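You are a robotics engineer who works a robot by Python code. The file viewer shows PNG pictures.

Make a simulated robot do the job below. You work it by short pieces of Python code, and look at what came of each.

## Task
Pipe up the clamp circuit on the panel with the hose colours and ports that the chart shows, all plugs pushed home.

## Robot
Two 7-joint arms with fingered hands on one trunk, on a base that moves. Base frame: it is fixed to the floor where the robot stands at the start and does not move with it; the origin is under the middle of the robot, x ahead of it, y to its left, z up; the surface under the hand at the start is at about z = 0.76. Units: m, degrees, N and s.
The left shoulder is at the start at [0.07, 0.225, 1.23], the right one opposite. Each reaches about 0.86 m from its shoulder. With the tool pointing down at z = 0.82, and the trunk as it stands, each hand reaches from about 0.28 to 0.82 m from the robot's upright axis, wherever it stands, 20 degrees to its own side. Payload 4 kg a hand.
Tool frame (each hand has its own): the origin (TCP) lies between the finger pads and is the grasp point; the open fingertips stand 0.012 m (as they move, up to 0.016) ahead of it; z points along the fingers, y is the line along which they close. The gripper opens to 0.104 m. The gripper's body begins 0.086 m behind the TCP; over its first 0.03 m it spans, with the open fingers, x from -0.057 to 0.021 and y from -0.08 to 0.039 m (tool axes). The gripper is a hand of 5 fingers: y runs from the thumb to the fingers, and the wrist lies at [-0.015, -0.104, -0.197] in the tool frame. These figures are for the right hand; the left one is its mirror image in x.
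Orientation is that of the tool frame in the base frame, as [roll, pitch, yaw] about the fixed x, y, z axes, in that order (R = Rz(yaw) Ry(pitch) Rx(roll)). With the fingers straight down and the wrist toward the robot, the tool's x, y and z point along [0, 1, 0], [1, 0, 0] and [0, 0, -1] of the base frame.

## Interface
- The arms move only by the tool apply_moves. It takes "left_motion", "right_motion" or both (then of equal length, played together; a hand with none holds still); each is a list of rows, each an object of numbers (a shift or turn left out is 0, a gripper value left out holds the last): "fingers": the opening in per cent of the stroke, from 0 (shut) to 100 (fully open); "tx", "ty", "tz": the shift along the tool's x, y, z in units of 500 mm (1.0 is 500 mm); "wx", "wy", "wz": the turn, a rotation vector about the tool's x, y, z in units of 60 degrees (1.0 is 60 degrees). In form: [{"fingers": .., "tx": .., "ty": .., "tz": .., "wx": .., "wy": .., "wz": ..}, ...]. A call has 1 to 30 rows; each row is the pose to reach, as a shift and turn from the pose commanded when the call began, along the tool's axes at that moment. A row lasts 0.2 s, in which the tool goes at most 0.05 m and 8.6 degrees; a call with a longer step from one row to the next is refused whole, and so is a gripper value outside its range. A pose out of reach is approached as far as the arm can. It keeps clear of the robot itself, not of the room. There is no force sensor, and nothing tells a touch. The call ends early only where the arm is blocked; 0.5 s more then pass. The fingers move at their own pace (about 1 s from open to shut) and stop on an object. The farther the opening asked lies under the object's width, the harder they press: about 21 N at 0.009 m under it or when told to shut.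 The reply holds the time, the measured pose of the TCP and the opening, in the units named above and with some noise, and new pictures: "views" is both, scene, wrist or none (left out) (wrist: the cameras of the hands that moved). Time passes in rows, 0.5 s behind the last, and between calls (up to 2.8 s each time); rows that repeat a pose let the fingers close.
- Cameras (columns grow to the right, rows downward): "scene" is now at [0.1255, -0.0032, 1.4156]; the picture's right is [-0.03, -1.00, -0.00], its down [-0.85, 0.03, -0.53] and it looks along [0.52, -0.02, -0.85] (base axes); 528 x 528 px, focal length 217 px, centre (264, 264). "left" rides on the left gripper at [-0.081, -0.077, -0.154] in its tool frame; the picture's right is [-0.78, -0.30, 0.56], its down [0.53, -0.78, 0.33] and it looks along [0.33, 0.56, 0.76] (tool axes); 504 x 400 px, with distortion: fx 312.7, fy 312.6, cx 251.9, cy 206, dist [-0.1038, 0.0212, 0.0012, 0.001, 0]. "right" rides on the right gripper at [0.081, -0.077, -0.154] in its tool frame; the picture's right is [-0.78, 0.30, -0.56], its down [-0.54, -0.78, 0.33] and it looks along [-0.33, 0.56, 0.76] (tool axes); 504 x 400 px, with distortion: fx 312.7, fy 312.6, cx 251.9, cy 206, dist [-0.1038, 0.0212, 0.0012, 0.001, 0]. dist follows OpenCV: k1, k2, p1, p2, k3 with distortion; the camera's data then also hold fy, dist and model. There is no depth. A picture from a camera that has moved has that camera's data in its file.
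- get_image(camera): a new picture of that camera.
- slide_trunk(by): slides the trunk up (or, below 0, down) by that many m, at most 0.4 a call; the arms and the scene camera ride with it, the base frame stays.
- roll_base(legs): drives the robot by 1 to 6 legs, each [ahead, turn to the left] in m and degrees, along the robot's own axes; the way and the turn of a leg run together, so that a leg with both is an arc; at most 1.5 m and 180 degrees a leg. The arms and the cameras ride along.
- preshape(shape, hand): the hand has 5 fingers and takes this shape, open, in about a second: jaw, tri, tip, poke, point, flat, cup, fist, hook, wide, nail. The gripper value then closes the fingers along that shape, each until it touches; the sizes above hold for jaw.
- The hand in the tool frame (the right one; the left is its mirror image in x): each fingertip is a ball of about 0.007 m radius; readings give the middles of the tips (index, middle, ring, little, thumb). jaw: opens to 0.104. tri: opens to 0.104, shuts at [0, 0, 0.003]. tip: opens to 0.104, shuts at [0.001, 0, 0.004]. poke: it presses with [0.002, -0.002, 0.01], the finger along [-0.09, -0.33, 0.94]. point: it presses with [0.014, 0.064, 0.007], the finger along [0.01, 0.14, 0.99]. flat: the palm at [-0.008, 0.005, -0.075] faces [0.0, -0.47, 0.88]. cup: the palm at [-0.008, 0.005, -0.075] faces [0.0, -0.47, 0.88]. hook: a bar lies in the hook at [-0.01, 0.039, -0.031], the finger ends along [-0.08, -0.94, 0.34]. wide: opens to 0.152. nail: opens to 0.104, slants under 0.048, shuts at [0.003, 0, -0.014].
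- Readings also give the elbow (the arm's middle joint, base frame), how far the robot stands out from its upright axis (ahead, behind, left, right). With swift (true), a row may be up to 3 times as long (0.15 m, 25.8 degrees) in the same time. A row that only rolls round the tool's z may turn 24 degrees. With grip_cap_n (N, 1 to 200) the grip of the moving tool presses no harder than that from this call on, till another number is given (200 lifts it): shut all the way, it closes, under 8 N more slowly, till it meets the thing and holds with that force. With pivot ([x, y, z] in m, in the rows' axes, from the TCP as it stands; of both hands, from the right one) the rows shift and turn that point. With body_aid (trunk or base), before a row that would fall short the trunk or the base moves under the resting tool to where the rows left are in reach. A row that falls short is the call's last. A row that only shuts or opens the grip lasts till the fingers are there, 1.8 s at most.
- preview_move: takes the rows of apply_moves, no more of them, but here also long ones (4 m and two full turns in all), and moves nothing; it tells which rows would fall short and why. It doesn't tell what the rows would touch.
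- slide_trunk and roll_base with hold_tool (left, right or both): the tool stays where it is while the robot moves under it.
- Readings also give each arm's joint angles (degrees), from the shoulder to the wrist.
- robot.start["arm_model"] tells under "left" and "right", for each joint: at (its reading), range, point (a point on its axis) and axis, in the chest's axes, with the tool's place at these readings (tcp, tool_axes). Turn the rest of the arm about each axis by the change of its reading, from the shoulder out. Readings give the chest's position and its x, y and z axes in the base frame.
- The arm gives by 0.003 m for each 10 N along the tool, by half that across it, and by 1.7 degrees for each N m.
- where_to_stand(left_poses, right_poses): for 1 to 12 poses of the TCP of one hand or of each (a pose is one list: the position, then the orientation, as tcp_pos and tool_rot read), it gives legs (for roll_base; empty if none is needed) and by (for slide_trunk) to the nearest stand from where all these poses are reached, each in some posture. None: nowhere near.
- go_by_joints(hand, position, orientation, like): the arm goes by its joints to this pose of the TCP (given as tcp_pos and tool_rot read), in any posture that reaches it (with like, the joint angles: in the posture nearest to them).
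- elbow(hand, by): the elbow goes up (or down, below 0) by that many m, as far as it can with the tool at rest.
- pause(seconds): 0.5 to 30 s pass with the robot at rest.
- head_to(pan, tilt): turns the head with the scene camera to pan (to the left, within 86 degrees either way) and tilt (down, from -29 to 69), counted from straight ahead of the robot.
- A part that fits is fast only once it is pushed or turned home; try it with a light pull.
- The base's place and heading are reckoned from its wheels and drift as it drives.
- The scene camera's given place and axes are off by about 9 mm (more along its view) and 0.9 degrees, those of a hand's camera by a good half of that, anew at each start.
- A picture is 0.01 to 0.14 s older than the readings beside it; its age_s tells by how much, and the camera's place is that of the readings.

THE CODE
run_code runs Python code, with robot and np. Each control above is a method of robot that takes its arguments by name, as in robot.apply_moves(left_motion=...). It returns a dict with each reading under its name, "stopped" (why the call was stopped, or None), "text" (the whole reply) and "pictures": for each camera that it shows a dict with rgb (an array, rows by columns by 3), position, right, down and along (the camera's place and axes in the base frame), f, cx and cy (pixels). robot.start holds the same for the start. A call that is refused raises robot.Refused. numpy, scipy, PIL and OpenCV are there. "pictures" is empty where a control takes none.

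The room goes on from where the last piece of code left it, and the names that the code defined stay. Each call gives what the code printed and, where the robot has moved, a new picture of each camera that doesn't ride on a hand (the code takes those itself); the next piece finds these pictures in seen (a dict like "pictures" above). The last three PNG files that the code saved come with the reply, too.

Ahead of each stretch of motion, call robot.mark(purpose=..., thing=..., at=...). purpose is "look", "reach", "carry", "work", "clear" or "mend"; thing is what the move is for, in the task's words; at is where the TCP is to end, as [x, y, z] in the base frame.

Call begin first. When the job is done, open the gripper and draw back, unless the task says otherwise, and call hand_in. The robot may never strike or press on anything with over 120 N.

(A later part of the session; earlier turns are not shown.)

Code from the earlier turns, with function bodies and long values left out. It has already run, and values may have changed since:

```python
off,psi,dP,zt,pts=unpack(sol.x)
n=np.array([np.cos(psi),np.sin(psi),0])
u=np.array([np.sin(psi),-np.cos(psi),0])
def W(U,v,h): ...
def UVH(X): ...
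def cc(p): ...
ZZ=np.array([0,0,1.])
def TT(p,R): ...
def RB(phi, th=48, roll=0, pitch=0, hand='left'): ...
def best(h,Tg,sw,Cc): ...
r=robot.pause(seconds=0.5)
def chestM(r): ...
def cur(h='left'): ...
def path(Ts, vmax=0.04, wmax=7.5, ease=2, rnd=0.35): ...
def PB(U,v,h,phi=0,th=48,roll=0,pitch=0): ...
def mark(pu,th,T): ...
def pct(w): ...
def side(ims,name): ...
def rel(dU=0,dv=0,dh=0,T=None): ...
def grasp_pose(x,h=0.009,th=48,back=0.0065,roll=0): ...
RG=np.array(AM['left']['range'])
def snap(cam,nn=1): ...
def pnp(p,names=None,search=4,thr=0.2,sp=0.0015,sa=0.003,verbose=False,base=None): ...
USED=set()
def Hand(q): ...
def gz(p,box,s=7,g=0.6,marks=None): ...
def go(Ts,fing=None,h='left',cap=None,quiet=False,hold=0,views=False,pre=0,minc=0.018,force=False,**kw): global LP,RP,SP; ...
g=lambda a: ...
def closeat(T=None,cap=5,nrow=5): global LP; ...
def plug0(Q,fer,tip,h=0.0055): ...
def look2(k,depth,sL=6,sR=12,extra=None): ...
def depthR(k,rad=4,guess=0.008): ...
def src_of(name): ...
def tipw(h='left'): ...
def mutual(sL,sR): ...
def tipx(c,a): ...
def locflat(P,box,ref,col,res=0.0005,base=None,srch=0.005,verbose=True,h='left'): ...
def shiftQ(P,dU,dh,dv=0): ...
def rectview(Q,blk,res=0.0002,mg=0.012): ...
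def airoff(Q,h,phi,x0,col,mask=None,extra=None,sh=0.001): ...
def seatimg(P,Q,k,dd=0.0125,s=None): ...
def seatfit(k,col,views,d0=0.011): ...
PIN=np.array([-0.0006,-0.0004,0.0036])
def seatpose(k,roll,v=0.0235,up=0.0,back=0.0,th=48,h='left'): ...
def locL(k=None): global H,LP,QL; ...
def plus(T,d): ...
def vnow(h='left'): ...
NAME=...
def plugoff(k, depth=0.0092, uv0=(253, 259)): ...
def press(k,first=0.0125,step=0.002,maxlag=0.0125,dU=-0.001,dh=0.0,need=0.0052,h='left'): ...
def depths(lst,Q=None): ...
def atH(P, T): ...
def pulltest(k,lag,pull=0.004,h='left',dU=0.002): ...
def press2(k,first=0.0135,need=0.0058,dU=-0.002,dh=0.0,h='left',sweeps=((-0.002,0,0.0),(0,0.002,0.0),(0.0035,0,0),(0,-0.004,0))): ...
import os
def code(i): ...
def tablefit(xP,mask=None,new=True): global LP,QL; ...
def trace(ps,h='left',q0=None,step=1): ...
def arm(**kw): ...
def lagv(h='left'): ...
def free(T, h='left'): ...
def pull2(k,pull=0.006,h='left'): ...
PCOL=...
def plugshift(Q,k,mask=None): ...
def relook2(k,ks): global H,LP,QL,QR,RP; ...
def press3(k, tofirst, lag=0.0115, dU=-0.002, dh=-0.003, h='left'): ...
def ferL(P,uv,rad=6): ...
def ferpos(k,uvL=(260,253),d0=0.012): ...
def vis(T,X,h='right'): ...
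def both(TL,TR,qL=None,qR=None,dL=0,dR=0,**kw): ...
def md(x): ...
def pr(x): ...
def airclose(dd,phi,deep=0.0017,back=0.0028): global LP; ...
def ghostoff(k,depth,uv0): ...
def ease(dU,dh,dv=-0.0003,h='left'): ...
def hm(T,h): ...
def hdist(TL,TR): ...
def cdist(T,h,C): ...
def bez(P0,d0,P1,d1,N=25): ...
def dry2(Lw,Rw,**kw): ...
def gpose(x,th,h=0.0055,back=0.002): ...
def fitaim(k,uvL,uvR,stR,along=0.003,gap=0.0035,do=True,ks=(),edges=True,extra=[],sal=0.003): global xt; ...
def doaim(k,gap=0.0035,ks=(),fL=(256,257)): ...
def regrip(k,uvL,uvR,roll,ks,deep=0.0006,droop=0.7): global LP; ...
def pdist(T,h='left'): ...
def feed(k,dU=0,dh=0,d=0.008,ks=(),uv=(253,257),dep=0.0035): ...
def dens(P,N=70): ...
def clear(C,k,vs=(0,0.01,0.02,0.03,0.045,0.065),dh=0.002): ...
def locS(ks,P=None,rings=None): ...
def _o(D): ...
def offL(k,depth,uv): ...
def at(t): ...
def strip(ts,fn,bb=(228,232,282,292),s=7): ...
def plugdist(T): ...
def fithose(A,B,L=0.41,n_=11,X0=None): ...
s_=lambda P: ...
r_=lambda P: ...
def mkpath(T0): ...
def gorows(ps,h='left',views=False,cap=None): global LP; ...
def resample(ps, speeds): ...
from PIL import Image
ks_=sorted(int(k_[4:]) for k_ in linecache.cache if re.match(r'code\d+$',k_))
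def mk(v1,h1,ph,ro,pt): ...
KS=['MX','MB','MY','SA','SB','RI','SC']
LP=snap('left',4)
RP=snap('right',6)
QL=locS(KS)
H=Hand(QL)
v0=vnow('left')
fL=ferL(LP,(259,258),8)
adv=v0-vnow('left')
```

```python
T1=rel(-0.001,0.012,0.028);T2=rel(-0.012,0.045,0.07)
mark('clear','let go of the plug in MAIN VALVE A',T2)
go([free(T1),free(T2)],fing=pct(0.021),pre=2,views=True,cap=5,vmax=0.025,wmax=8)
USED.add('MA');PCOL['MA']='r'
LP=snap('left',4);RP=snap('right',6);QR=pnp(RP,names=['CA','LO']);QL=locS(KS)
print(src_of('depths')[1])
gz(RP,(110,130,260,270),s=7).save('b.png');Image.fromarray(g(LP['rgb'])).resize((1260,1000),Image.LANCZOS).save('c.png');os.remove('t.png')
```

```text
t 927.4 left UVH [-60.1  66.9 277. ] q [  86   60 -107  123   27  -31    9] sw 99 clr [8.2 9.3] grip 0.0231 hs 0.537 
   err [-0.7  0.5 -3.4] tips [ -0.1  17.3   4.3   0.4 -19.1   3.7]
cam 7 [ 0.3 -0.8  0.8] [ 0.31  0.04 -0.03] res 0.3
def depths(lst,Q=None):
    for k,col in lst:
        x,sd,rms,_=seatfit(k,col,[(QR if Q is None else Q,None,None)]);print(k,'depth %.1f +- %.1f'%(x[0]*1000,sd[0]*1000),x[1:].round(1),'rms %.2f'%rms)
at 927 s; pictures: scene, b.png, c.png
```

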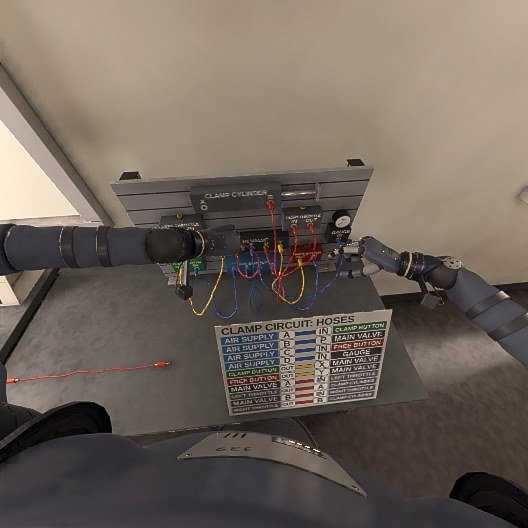

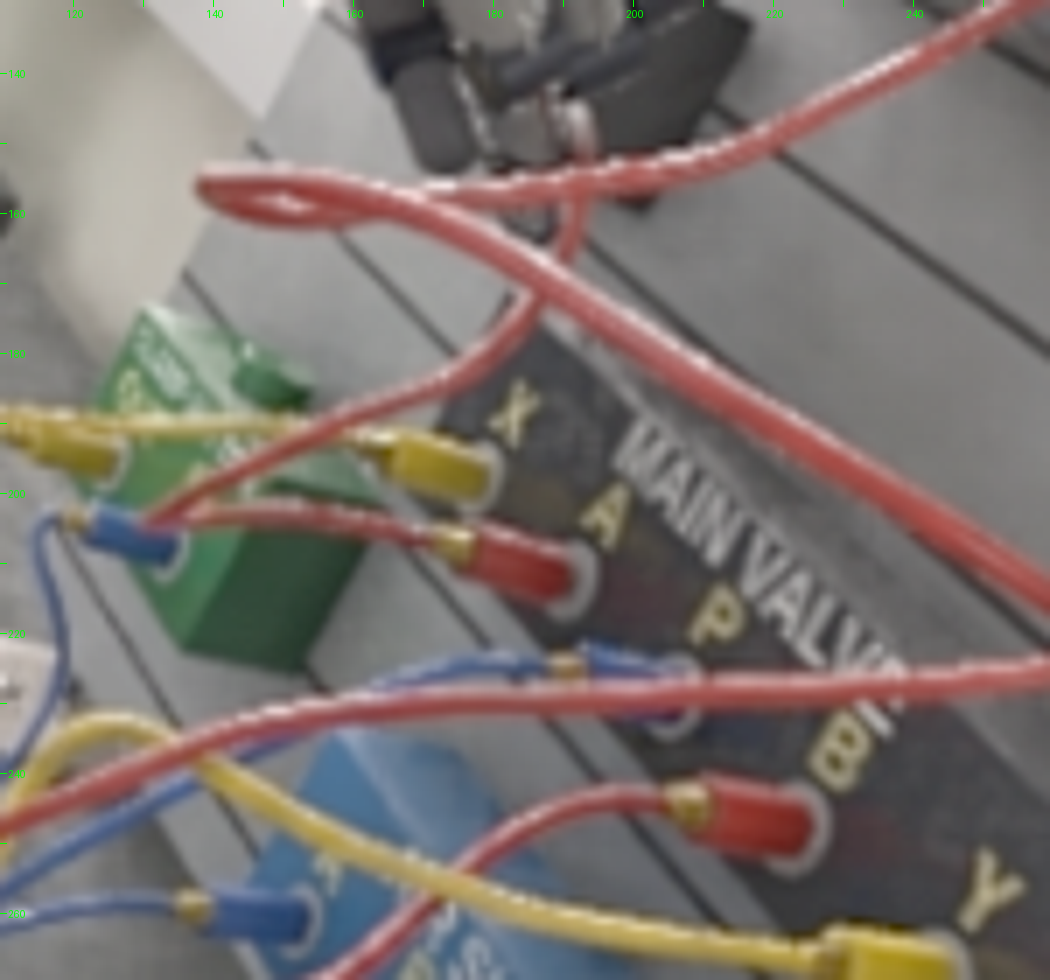

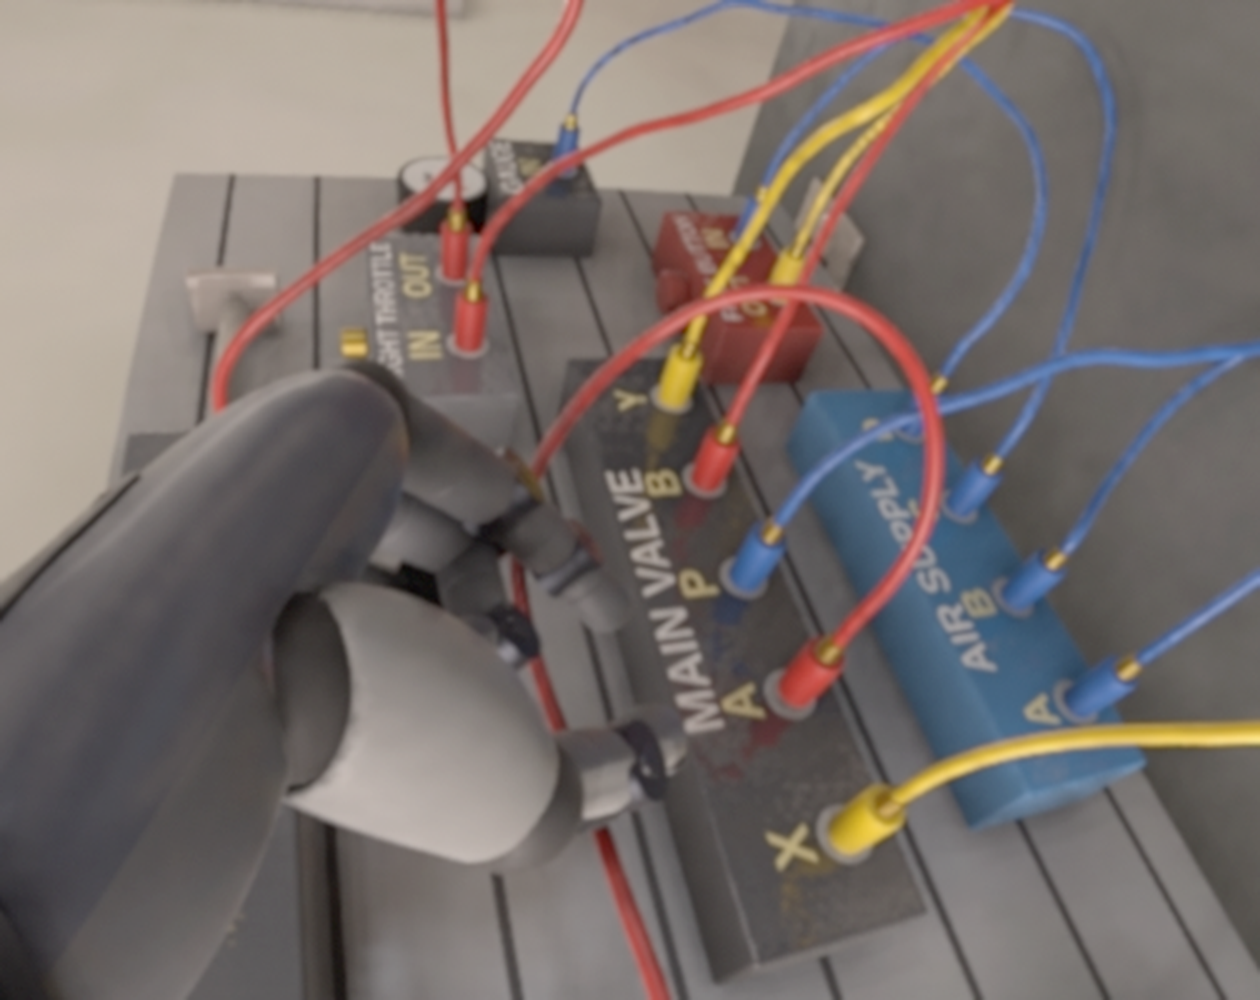

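```python
depths([('MA','r'),('MB','r'),('MX','y'),('MY','y'),('MP','b'),('RI','r')],QL)
depths([('MA','r'),('MB','r'),('MX','y'),('MY','y')],QR)
for T in (PB(-0.075,0.105,0.325,5,48,3,-32),PB(-0.08,0.11,0.32,8,48,-4,-30),PB(-0.08,0.11,0.32,8,48,-10,-35)):
    ps=path([cur(),T],vmax=0.02,wmax=7);s=trace(ps,step=2);print([pdist(T)[1] for T in ps])
SP=snap('scene',8);QS=cc(SP);gz(SP,(0,350,190,400),s=8).save('a.png');gz(SP,(0,368,40,392),s=22).save('b.png');os.remove('t.png')
```

```text
MA depth 9.9 +- 0.6 [-0.6 -0.1] rms 0.27
MB depth 13.3 +- 0.4 [-0.4 -0. ] rms 0.23
MX depth 13.1 +- 0.6 [ 0.4 -0.6] rms 0.41
MY depth 13.0 +- 0.5 [-0.9 -1.1] rms 0.20
MP depth 13.1 +- 0.5 [-0.1  1. ] rms 0.33
RI depth 12.7 +- 0.5 [-0.9  0.8] rms 0.31
MA depth 9.4 +- 0.6 [ 0.8 -1.1] rms 0.18
MB depth 13.0 +- 0.5 [ 0.4 -0.4] rms 0.27
MX depth 12.3 +- 0.5 [ 1. -1.] rms 0.33
MY depth 13.1 +- 0.6 [ 0.5 -2. ] rms 0.20
0 [-61  70 281] True [  88   60 -108  123   31  -31    8] [8.8 9.3] 99
2 [-68  86 301] True [ 100   60 -114  123   56  -31    0] [13.3  9.1] 102
4 [-74 102 321] True [ 107   60 -116  121   80  -34  -10] [18.   8.8] 103
[56, 57, 58, 60, 62, 63]
0 [-62  71 281] True [  88   60 -108  123   31  -32    8] [8.8 9.4] 99
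2 [-70  88 299] True [ 100   59 -113  123   54  -35    0] [13.1  9.5] 102
4 [-78 106 316] True [ 107   58 -115  122   76  -40   -7] [17.6  9.5] 103
[57, 58, 62, 65, 68, 69]
0 [-61  70 280] True [  89   60 -109  123   31  -32    7] [8.8 9.3] 100
2 [-68  84 294] True [ 101   58 -115  122   56  -34   -3] [13.  9.] 103
4 [-76 101 311] True [ 109   55 -118  118   83  -40  -15] [18.1  8.5] 105
6 [-80 110 320] True [ 110   54 -117  116   94  -45  -19] [18.9  8.1] 105
[56, 57, 58, 60, 62, 64, 65]
at 927 s; pictures: a.png, b.png
```

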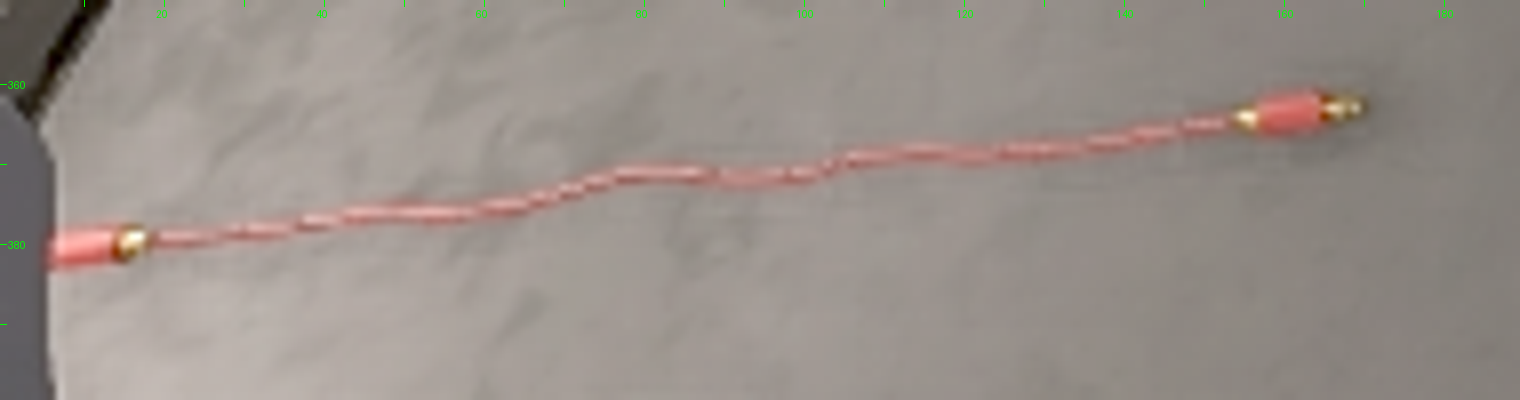

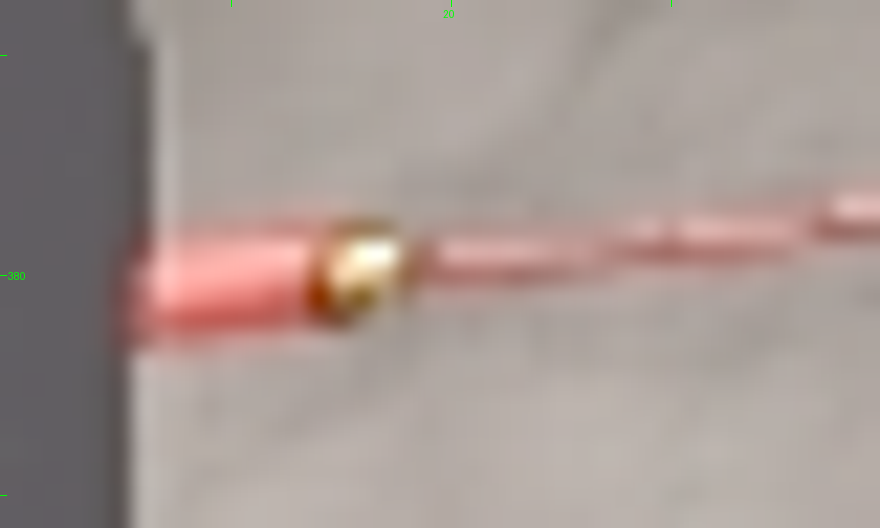

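```python
USED.discard('MA')
H=Hand(QL);dc=cur()[:3,3]-H[:3,3];print(np.round([dc@u,-dc@n,dc[2]],4),PIN)
dc=W(-0.0003,0.001,-0.0002)-W(0,0,0)
R_=RB(0,48,3,-3);Pn=pts['MA']-n*0.0205-ZZ*0.0002+u*0.0008
Tg=TT(Pn+dc-R_@PIN,R_);print(np.round(UVH(Tg[:3,3])*1000,1),pdist(Tg),plugdist(Tg))
mark('mend','plug in MAIN VALVE A, grip it again to press it home',Tg)
go([free(rel(-0.001,0.012,0.028,Tg)),free(rel(0,0.004,0.008,Tg)),free(Tg)],views=True,vmax=0.02,wmax=6,minc=0.012)
relook2('MA',KS);print('want pinch',np.round(UVH(Pn)*1000,1));side(look2('MA',0.0097),'a.png');ghostoff('MA',0.0097,(256,260))
```

```text
[-0.001   0.0016 -0.0026] [-0.0006 -0.0004  0.0036]
[-47.5  23.6 204.3] ('M', 15) 16
t 929.3 left UVH [-45.8  22.  205.4] q [  73   52 -103  108   11  -26   15] sw 99 clr [5.9 5.4] grip 0.0231 hs 0.536 
   err [ 0.9 -0.5  2.9] tips [ -0.1  17.3   4.3   0.4 -19.1   3.7]
cam 7 [ 0.1 -1.   0.4] [ 0.2   0.05 -0.02] res 0.4
hand [-44.9  23.1 205.3] pinch [-45.7  20.2 202.5] [] tipw 36.4 lag [-1.3  1.7 -1.1]
want pinch [-47.4  20.5 201.5]
ferrule off dU -1.3 dh 0.7 at depth 9.7 [256.6 262.4]
at 929 s; pictures: scene, a.png
```

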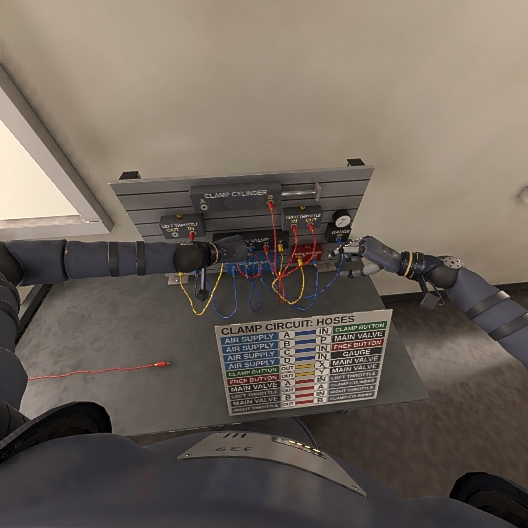

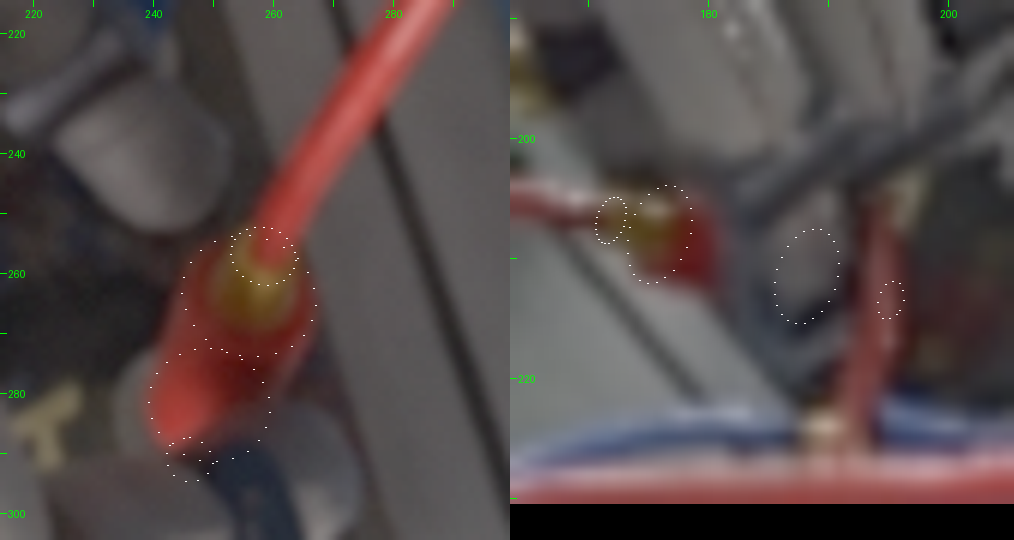

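```python
closeat(rel(-0.0015,-0.0008,-0.0004),cap=10,nrow=5);t_grip=r['time']
relook2('MA',KS);side(look2('MA',0.0097),'a.png');ghostoff('MA',0.0097,(256,260))
```

```text
t 930.8 left UVH [-46.8  21.9 204.2] q [  73   52 -104  108   11  -25   15] sw 99 clr [6.1 5.2] grip 0.0095 hs 0.536 
tips [ -1.8   9.2   4.2   0.1 -14.9   2.8]
cam 7 [-0.2 -1.  -0.1] [ 0.26  0.05 -0.  ] res 0.3
hand [-46.2  21.  204.9] pinch [-48.9  19.1 201.6] [] tipw 24.1 lag [-1.9  1.  -0.3]
ferrule off dU -1.8 dh 0.4 at depth 9.7 [256.8 259.4]
at 931 s; pictures: scene, a.png
```

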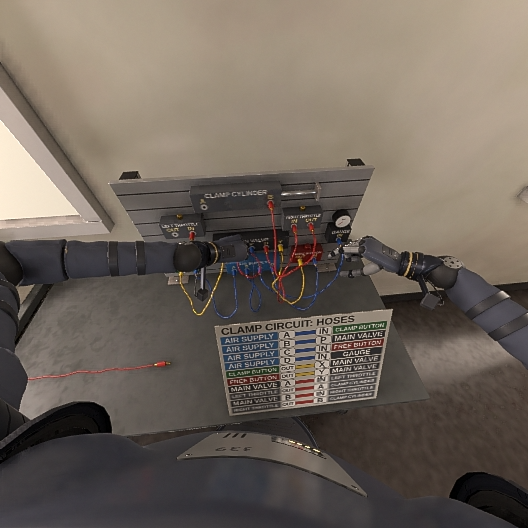

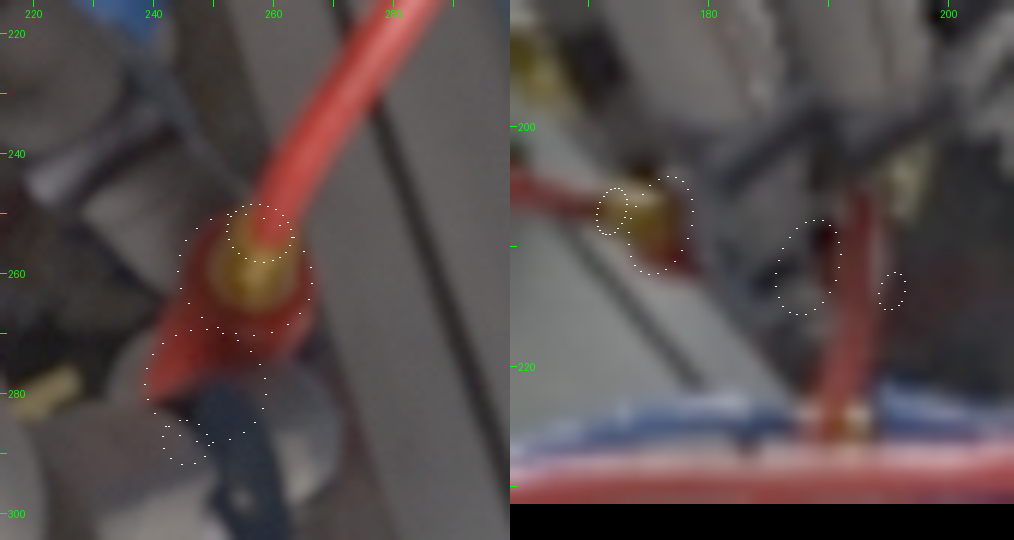

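```python
mark('work','press the plug home in '+NAME['MA'],rel(0,-0.007,0))
press3('MA',0.001,lag=0.012,dU=-0.0015,dh=-0.0006)
relook2('MA',KS);ghostoff('MA',0.0128,(259,257));print(pdist(cur()),depthR('MA',rad=3,guess=0.013));side(look2('MA',0.0128),'a.png')
```

```text
adv 7.3 lag [-2.9 -6.7 -3.5] at [-47.3  14.6 206.7] tips [ -2.4   8.2   3.5  -1.9 -13.4   2.8]
cam 7 [ 0.2 -0.8  0.3] [ 0.15  0.05 -0.03] res 0.3
hand [-45.7  15.2 205.8] pinch [-48.1  14.5 201.9] [] tipw 21.6 lag [-2.9 -6.7 -3.5]
ferrule off dU -1.6 dh 0.6 at depth 12.8 [259.2 257.1]
('M', 5) (array([177.8, 209.6]), (np.float64(16.3), np.float64(0.12)))
at 932 s; pictures: scene, a.png
```

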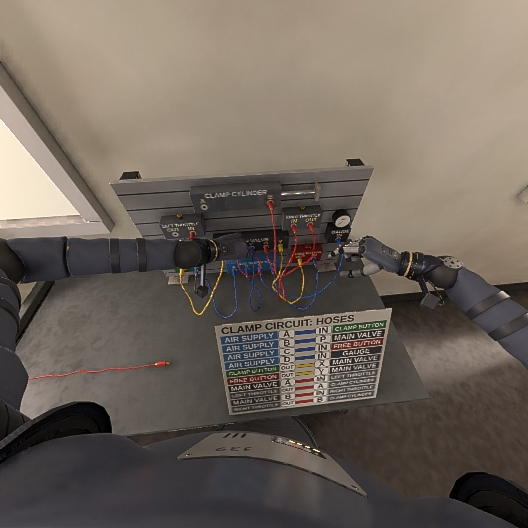

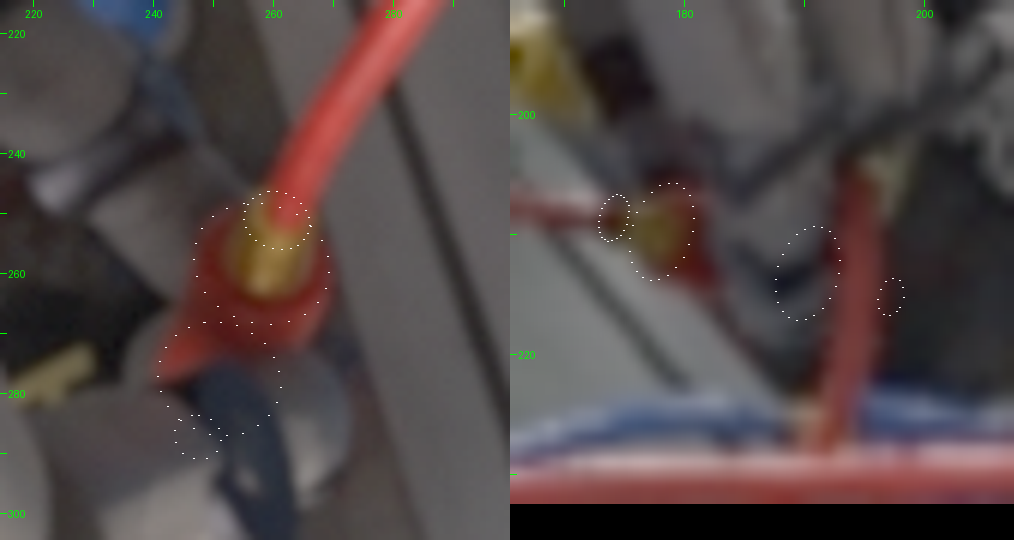

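```python
pull2('MA',0.006);relook2('MA',KS);print(depthR('MA',rad=3,guess=0.013));ghostoff('MA',0.0128,(260,257));side(look2('MA',0.0128),'a.png')
xP=np.array([-0.762,0.288,90.]);
Tg=grasp_pose(xP,h=0.0062,back=0.0066,roll=3);Th=rel(0,0,0.04,Tg)
for pt in (-30,):
    way=[rel(-0.001,0.014,0.026),PB(-0.058,0.07,0.27,2,48,0,-14),PB(-0.075,0.11,0.325,6,48,-4,pt)]
    ps=path([cur()]+way,vmax=0.03,wmax=8);s=trace(ps);print([pdist(T)[1] for T in ps]);q0=s[-1][0]
    w2=[PB(-0.2,0.13,0.35,15,48,-6,-22),PB(-0.42,0.17,0.30,45,48,-4,-8),PB(-0.62,0.24,0.17,75,48,0,0),Th]
    ps=path([way[-1]]+w2+[Tg],vmax=0.046,wmax=8);s=trace(ps,q0=q0)
```

```text
came back 3.9 lag [0.1 2.1 0.5] tips [ -1.4  10.1   5.3   0.4 -13.5   2.9]
cam 7 [-0.5 -1.  -0. ] [ 0.25  0.01 -0.04] res 0.3
hand [-46.2  17.5 206.8] pinch [-47.7  14.9 203.4] [] tipw 23.6 lag [0.1 2.1 0.5]
(array([176.4, 207.4]), (np.float64(14.7), np.float64(0.69)))
ferrule off dU -1.6 dh 1.5 at depth 12.8 [258.2 258.4]
0 [-49  23 214] True [  75   53 -104  109   13  -26   14] [6.2 5.3] 99
1 [-50  32 228] True [  78   54 -106  112   17  -27   13] [5.9 6.1] 99
2 [-53  48 247] True [  85   55 -110  116   26  -30   11] [6.8 7.1] 101
3 [-57  65 266] True [  93   56 -114  119   39  -31    7] [9. 8.] 103
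4 [-63  81 285] True [ 101   56 -118  121   54  -33    1] [12.1  8.6] 105
5 [-69  95 305] True [ 108   56 -120  121   69  -35   -5] [15.6  9. ] 106
6 [-73 105 318] True [ 112   56 -120  121   79  -37   -9] [17.9  9.2] 106
7 [-75 110 325] True [ 113   56 -120  121   83  -38  -11] [18.7  9.3] 106
[14, 23, 39, 49, 54, 62, 67, 70]
0 [-90 112 328] True [ 114   59 -121  123   82  -39  -11] [18.6  9.8] 105
1 [-120  117  334] True [ 116   65 -122  126   79  -42  -11] [18.6 10.7] 103
2 [-164  124  342] True [ 120   74 -123  131   77  -46  -13] [19.1 12.1] 98
3 [-209  132  344] True [ 123   84 -124  135   73  -51  -15] [19.9 13.6] 93
4 [-254  140  337] True [ 123   95 -124  138   67  -54  -17] [20.8 15.1] 88
5 [-298  148  328] True [ 123  105 -124  140   62  -57  -19] [22.2 16.5] 83
6 [-342  156  318] True [ 121  114 -123  140   56  -57  -22] [24.1 17.8] 80
7 [-386  164  307] True [ 120  122 -123  140   51  -55  -24] [26. 19.] 78
8 [-428  174  291] True [ 118  129 -124  138   46  -52  -25] [27.  32.7] 78
9 [-467  186  269] True [ 118  135 -126  135   40  -48  -26] [27.9 50. ] 78
10 [-504  199  245] True [ 119  140 -129  132   34  -44  -25] [29.2 50.8] 77
11 [-541  212  221] True [ 121  145 -131  127   29  -41  -25] [30.7 50.1] 76
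12 [-578  225  197] False [ 120  145 -133  121   20  -35  -16] [32.4 50.2] 80
13 [-614  238  172] False [ 120  145 -136  115   12  -31   -7] [33.3 50.2] 83
14 [-648  250  144] False [ 122  145 -138  107    5  -27    0] [33.3 50. ] 85
15 [-681  262  114] False [ 125  145 -140   99   -1  -22    5] [33.3 49.8] 85
16 [-714  273   84] False [ 130  145 -142   89   -6  -18   10] [33.3 48.3] 84
17 [-743  284   50] False [ 136  145 -143   78  -12  -13   14] [33.3 47.8] 81
18 [-754  287   21] False [ 142  145 -144   70  -18   -9   17] [33.2 47.4] 77
19 [-755  288    6] False [ 145  145 -144   66  -24   -6   20] [33.1 47.1] 75
at 934 s; pictures: scene, a.png
```

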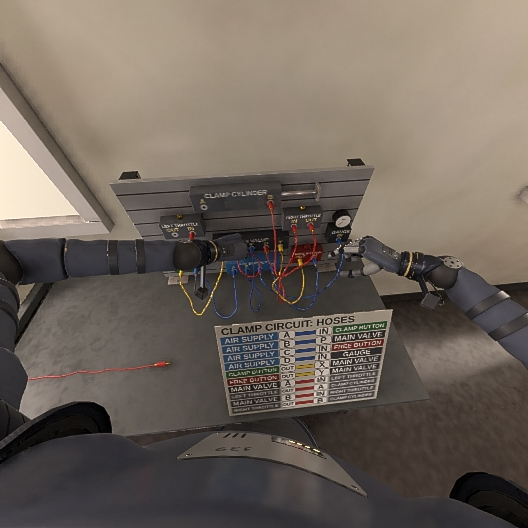

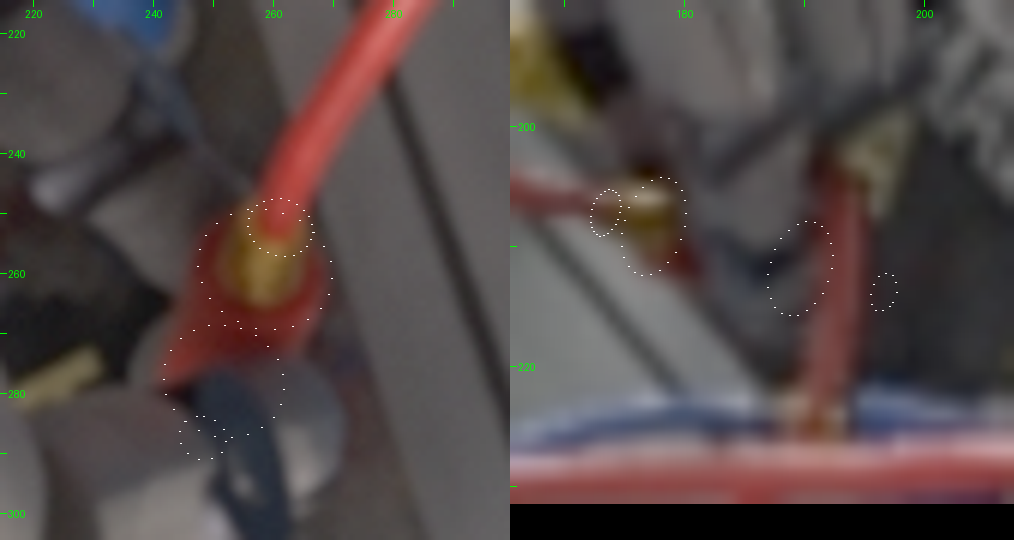

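```python
way=[rel(-0.001,0.014,0.026),PB(-0.058,0.07,0.27,2,48,2,-14),PB(-0.075,0.11,0.325,6,48,2,-28)]
mark('clear','let go of the plug in MAIN VALVE A',way[-1])
go([free(T) for T in way],fing=pct(0.021),pre=2,views=True,cap=5,vmax=0.03,wmax=8)
USED.add('MA')
LP=snap('left',4);RP=snap('right',6);QR=pnp(RP,names=['CA','LO']);QL=locS(KS)
depths([('MA','r'),('MB','r'),('LI','r')],QR)
gz(RP,(90,90,260,250),s=6).save('b.png');Image.fromarray(g(LP['rgb'])).resize((1260,1000),Image.LANCZOS).save('c.png');os.remove('t.png')
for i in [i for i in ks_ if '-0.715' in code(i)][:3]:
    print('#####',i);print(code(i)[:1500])
```

```text
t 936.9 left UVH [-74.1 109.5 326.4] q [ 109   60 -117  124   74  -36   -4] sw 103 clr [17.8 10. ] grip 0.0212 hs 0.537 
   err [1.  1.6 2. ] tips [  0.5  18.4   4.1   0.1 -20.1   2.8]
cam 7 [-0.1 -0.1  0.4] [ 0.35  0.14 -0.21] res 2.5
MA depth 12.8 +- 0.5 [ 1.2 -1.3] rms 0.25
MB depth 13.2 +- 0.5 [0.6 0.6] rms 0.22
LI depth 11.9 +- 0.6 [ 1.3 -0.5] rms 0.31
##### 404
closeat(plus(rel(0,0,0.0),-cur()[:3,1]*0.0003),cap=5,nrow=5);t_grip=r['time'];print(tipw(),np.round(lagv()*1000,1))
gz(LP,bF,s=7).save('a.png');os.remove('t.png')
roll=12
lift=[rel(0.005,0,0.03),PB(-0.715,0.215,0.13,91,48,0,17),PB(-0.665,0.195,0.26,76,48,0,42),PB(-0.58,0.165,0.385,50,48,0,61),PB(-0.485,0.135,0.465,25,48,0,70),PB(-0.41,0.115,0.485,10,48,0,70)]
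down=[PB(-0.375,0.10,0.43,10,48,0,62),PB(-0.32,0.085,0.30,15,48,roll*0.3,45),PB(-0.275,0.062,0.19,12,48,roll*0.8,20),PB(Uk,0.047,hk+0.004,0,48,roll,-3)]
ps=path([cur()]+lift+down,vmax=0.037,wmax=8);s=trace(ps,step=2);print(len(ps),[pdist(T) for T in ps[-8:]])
at 937 s; pictures: scene, b.png, c.png
```

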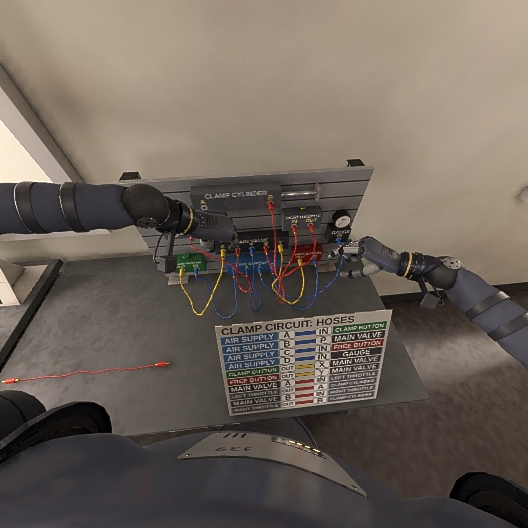

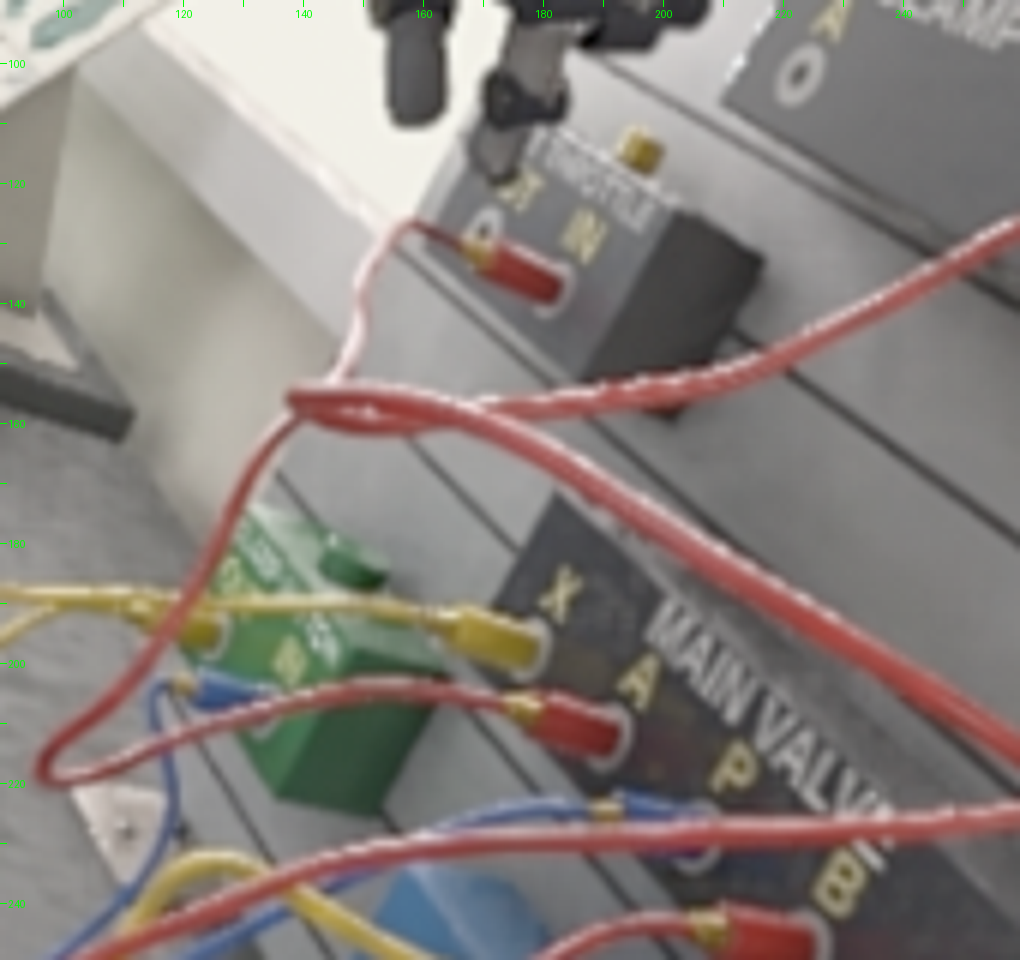

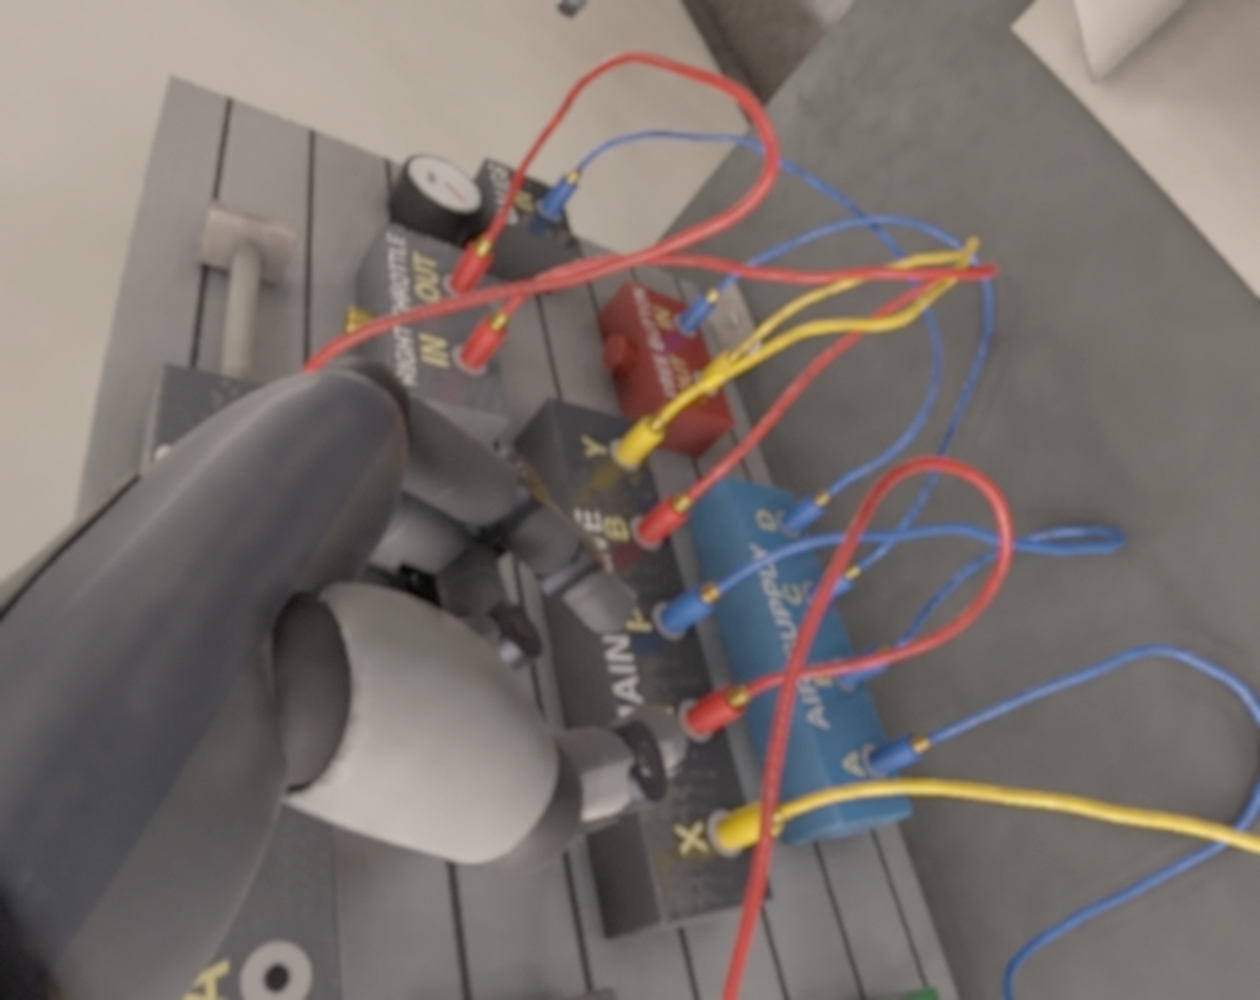

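```python
PLX=np.vstack([pts[k]-n*v for k in USED for v in (0.005,0.012,0.02)]);FEX=np.vstack([pts[k]-n*v for k in USED for v in (0.028,0.033)])
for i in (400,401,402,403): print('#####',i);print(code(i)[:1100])
SP=snap('scene',8);QS=cc(SP);gz(SP,(0,368,40,392),s=22).save('b.png');os.remove('t.png')
xP,L_=plug0(QS,(16.3,379.7),(1.3,381.2));print(xP,L_)
Tg=grasp_pose(xP,h=0.0062,back=0.0066,roll=3);Th=rel(0,0,0.04,Tg)
for w2 in ([PB(-0.19,0.115,0.335,12,48,0,-8),PB(-0.36,0.12,0.26,40,48,0,0),PB(-0.58,0.2,0.13,80,48,0,0),Th],
           [PB(-0.19,0.115,0.335,15,48,6,-5),PB(-0.36,0.12,0.24,52,48,6,0),PB(-0.56,0.19,0.10,92,48,6,0),Th]):
    ps=path([cur()]+w2+[Tg],vmax=0.046,wmax=8);s=trace(ps,step=2)
```

```text
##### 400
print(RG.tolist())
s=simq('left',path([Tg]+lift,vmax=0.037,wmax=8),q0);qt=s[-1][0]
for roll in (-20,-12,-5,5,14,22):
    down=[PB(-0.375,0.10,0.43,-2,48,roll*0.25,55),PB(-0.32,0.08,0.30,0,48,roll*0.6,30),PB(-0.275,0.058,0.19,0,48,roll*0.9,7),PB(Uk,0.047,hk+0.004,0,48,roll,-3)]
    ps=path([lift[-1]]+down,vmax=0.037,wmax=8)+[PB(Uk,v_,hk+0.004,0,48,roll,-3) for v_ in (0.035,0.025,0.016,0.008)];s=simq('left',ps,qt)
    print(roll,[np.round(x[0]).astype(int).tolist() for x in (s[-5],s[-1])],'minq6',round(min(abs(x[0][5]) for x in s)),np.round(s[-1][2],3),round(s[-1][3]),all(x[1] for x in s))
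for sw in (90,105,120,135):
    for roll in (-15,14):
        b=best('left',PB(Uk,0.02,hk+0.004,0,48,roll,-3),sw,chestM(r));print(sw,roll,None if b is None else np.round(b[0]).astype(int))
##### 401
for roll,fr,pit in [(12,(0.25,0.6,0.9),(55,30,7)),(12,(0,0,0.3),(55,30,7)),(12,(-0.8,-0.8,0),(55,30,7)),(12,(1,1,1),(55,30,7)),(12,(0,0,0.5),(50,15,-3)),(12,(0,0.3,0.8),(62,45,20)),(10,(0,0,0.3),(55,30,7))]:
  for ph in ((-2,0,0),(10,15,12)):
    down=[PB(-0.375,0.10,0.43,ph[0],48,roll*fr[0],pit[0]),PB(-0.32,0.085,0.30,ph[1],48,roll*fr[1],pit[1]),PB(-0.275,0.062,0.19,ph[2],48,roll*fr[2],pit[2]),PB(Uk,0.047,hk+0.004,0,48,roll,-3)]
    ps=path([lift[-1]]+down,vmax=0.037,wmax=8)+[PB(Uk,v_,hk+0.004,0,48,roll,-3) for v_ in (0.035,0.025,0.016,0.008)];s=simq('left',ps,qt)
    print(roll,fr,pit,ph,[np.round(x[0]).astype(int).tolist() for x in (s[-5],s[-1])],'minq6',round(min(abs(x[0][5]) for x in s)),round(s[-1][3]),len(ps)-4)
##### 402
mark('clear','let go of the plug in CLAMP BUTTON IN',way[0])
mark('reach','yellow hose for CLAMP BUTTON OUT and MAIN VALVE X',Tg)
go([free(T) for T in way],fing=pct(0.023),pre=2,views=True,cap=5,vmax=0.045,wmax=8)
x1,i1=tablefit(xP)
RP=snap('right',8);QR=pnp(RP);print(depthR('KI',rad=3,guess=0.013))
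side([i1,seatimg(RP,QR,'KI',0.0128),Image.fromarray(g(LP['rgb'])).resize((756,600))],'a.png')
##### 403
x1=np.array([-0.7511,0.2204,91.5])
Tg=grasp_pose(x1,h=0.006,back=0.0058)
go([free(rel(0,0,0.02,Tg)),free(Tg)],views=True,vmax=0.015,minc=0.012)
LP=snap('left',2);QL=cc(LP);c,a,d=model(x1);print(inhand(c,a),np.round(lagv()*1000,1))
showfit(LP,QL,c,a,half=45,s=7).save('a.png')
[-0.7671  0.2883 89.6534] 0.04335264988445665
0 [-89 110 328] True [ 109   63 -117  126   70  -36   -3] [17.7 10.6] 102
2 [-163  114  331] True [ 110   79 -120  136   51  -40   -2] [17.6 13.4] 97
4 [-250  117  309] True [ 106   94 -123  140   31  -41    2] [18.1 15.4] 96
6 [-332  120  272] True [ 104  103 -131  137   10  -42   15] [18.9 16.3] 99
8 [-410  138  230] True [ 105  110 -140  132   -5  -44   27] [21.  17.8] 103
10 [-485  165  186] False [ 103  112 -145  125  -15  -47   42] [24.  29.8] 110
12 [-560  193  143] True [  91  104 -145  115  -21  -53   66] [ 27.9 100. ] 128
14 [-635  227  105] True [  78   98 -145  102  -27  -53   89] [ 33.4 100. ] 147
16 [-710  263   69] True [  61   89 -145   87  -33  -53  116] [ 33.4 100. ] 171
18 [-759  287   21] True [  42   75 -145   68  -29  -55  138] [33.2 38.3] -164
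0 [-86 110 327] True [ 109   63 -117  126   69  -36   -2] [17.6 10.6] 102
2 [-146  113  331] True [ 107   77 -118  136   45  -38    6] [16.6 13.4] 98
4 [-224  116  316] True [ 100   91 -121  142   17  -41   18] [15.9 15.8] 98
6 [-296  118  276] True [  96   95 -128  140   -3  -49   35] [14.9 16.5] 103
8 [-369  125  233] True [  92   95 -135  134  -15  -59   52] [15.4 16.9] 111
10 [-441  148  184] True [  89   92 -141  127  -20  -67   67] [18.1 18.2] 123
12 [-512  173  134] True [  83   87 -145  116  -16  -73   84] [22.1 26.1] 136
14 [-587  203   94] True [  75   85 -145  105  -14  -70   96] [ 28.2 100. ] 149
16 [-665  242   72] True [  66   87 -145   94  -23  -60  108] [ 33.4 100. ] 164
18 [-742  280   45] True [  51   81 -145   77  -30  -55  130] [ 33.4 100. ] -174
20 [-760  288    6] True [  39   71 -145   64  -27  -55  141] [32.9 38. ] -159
at 937 s; pictures: b.png
```

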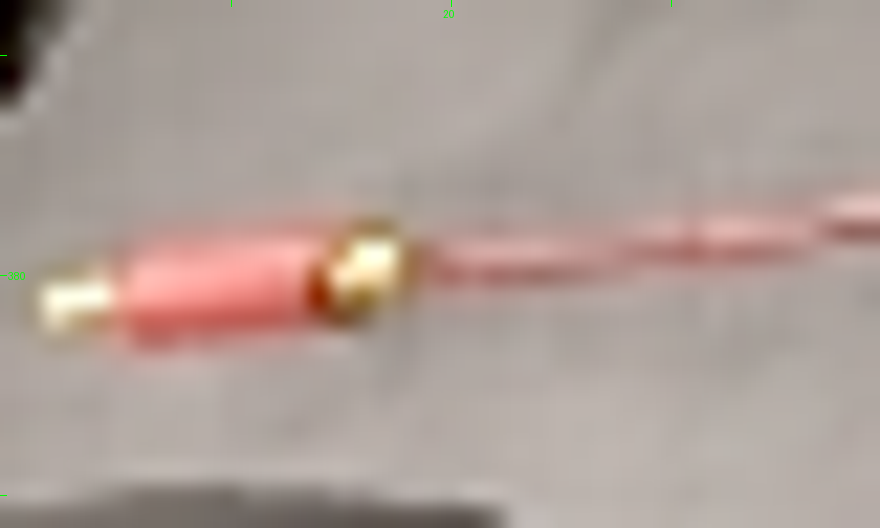

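```python
print(RG.tolist());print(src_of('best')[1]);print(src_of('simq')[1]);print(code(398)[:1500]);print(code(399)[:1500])
for sw in (60,75,90,105,120,135,150,165):
    b=best('left',Tg,sw,chestM(r));print(sw,None if b is None else np.round(b[0]).astype(int))
```

```text
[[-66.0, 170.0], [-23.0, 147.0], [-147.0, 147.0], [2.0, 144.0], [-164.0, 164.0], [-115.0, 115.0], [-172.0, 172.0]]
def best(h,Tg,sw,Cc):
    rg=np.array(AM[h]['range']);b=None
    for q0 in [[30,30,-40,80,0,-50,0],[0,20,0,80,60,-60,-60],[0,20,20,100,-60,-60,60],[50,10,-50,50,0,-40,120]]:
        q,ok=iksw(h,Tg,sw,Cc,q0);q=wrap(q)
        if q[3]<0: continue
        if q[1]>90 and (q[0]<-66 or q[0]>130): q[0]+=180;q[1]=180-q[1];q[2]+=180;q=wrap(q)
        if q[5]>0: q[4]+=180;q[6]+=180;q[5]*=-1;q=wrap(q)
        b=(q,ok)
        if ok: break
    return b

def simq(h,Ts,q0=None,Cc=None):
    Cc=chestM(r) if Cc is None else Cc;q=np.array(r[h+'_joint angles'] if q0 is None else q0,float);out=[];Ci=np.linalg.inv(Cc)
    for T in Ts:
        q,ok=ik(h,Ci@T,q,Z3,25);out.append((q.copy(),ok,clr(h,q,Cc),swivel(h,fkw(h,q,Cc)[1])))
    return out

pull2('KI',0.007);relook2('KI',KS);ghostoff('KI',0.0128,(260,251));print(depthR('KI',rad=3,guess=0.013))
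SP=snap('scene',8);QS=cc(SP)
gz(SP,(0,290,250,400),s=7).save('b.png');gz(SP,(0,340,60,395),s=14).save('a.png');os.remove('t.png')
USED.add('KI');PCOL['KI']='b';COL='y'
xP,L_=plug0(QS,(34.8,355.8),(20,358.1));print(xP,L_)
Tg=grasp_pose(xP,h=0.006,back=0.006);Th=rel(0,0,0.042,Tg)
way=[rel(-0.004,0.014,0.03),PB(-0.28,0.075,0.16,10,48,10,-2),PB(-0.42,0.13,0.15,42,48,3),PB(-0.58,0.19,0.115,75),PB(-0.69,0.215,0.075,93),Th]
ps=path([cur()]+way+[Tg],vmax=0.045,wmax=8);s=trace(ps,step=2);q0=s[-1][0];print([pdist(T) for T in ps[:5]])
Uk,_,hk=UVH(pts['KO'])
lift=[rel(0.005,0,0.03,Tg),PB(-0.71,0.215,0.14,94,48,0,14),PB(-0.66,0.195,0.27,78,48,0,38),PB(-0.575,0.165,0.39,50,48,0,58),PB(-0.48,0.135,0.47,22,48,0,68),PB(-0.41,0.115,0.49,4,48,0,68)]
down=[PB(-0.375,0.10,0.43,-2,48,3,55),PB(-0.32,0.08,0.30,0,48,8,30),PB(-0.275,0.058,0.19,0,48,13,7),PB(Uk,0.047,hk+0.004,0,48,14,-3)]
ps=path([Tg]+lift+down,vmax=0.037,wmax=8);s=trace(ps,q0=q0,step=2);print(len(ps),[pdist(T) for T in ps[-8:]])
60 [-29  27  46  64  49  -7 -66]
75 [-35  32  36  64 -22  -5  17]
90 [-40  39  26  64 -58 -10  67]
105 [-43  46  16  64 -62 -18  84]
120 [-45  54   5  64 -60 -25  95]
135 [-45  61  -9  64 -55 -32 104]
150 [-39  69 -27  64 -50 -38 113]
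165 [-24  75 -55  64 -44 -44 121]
at 937 s; pictures: none, as the robot has not moved
```

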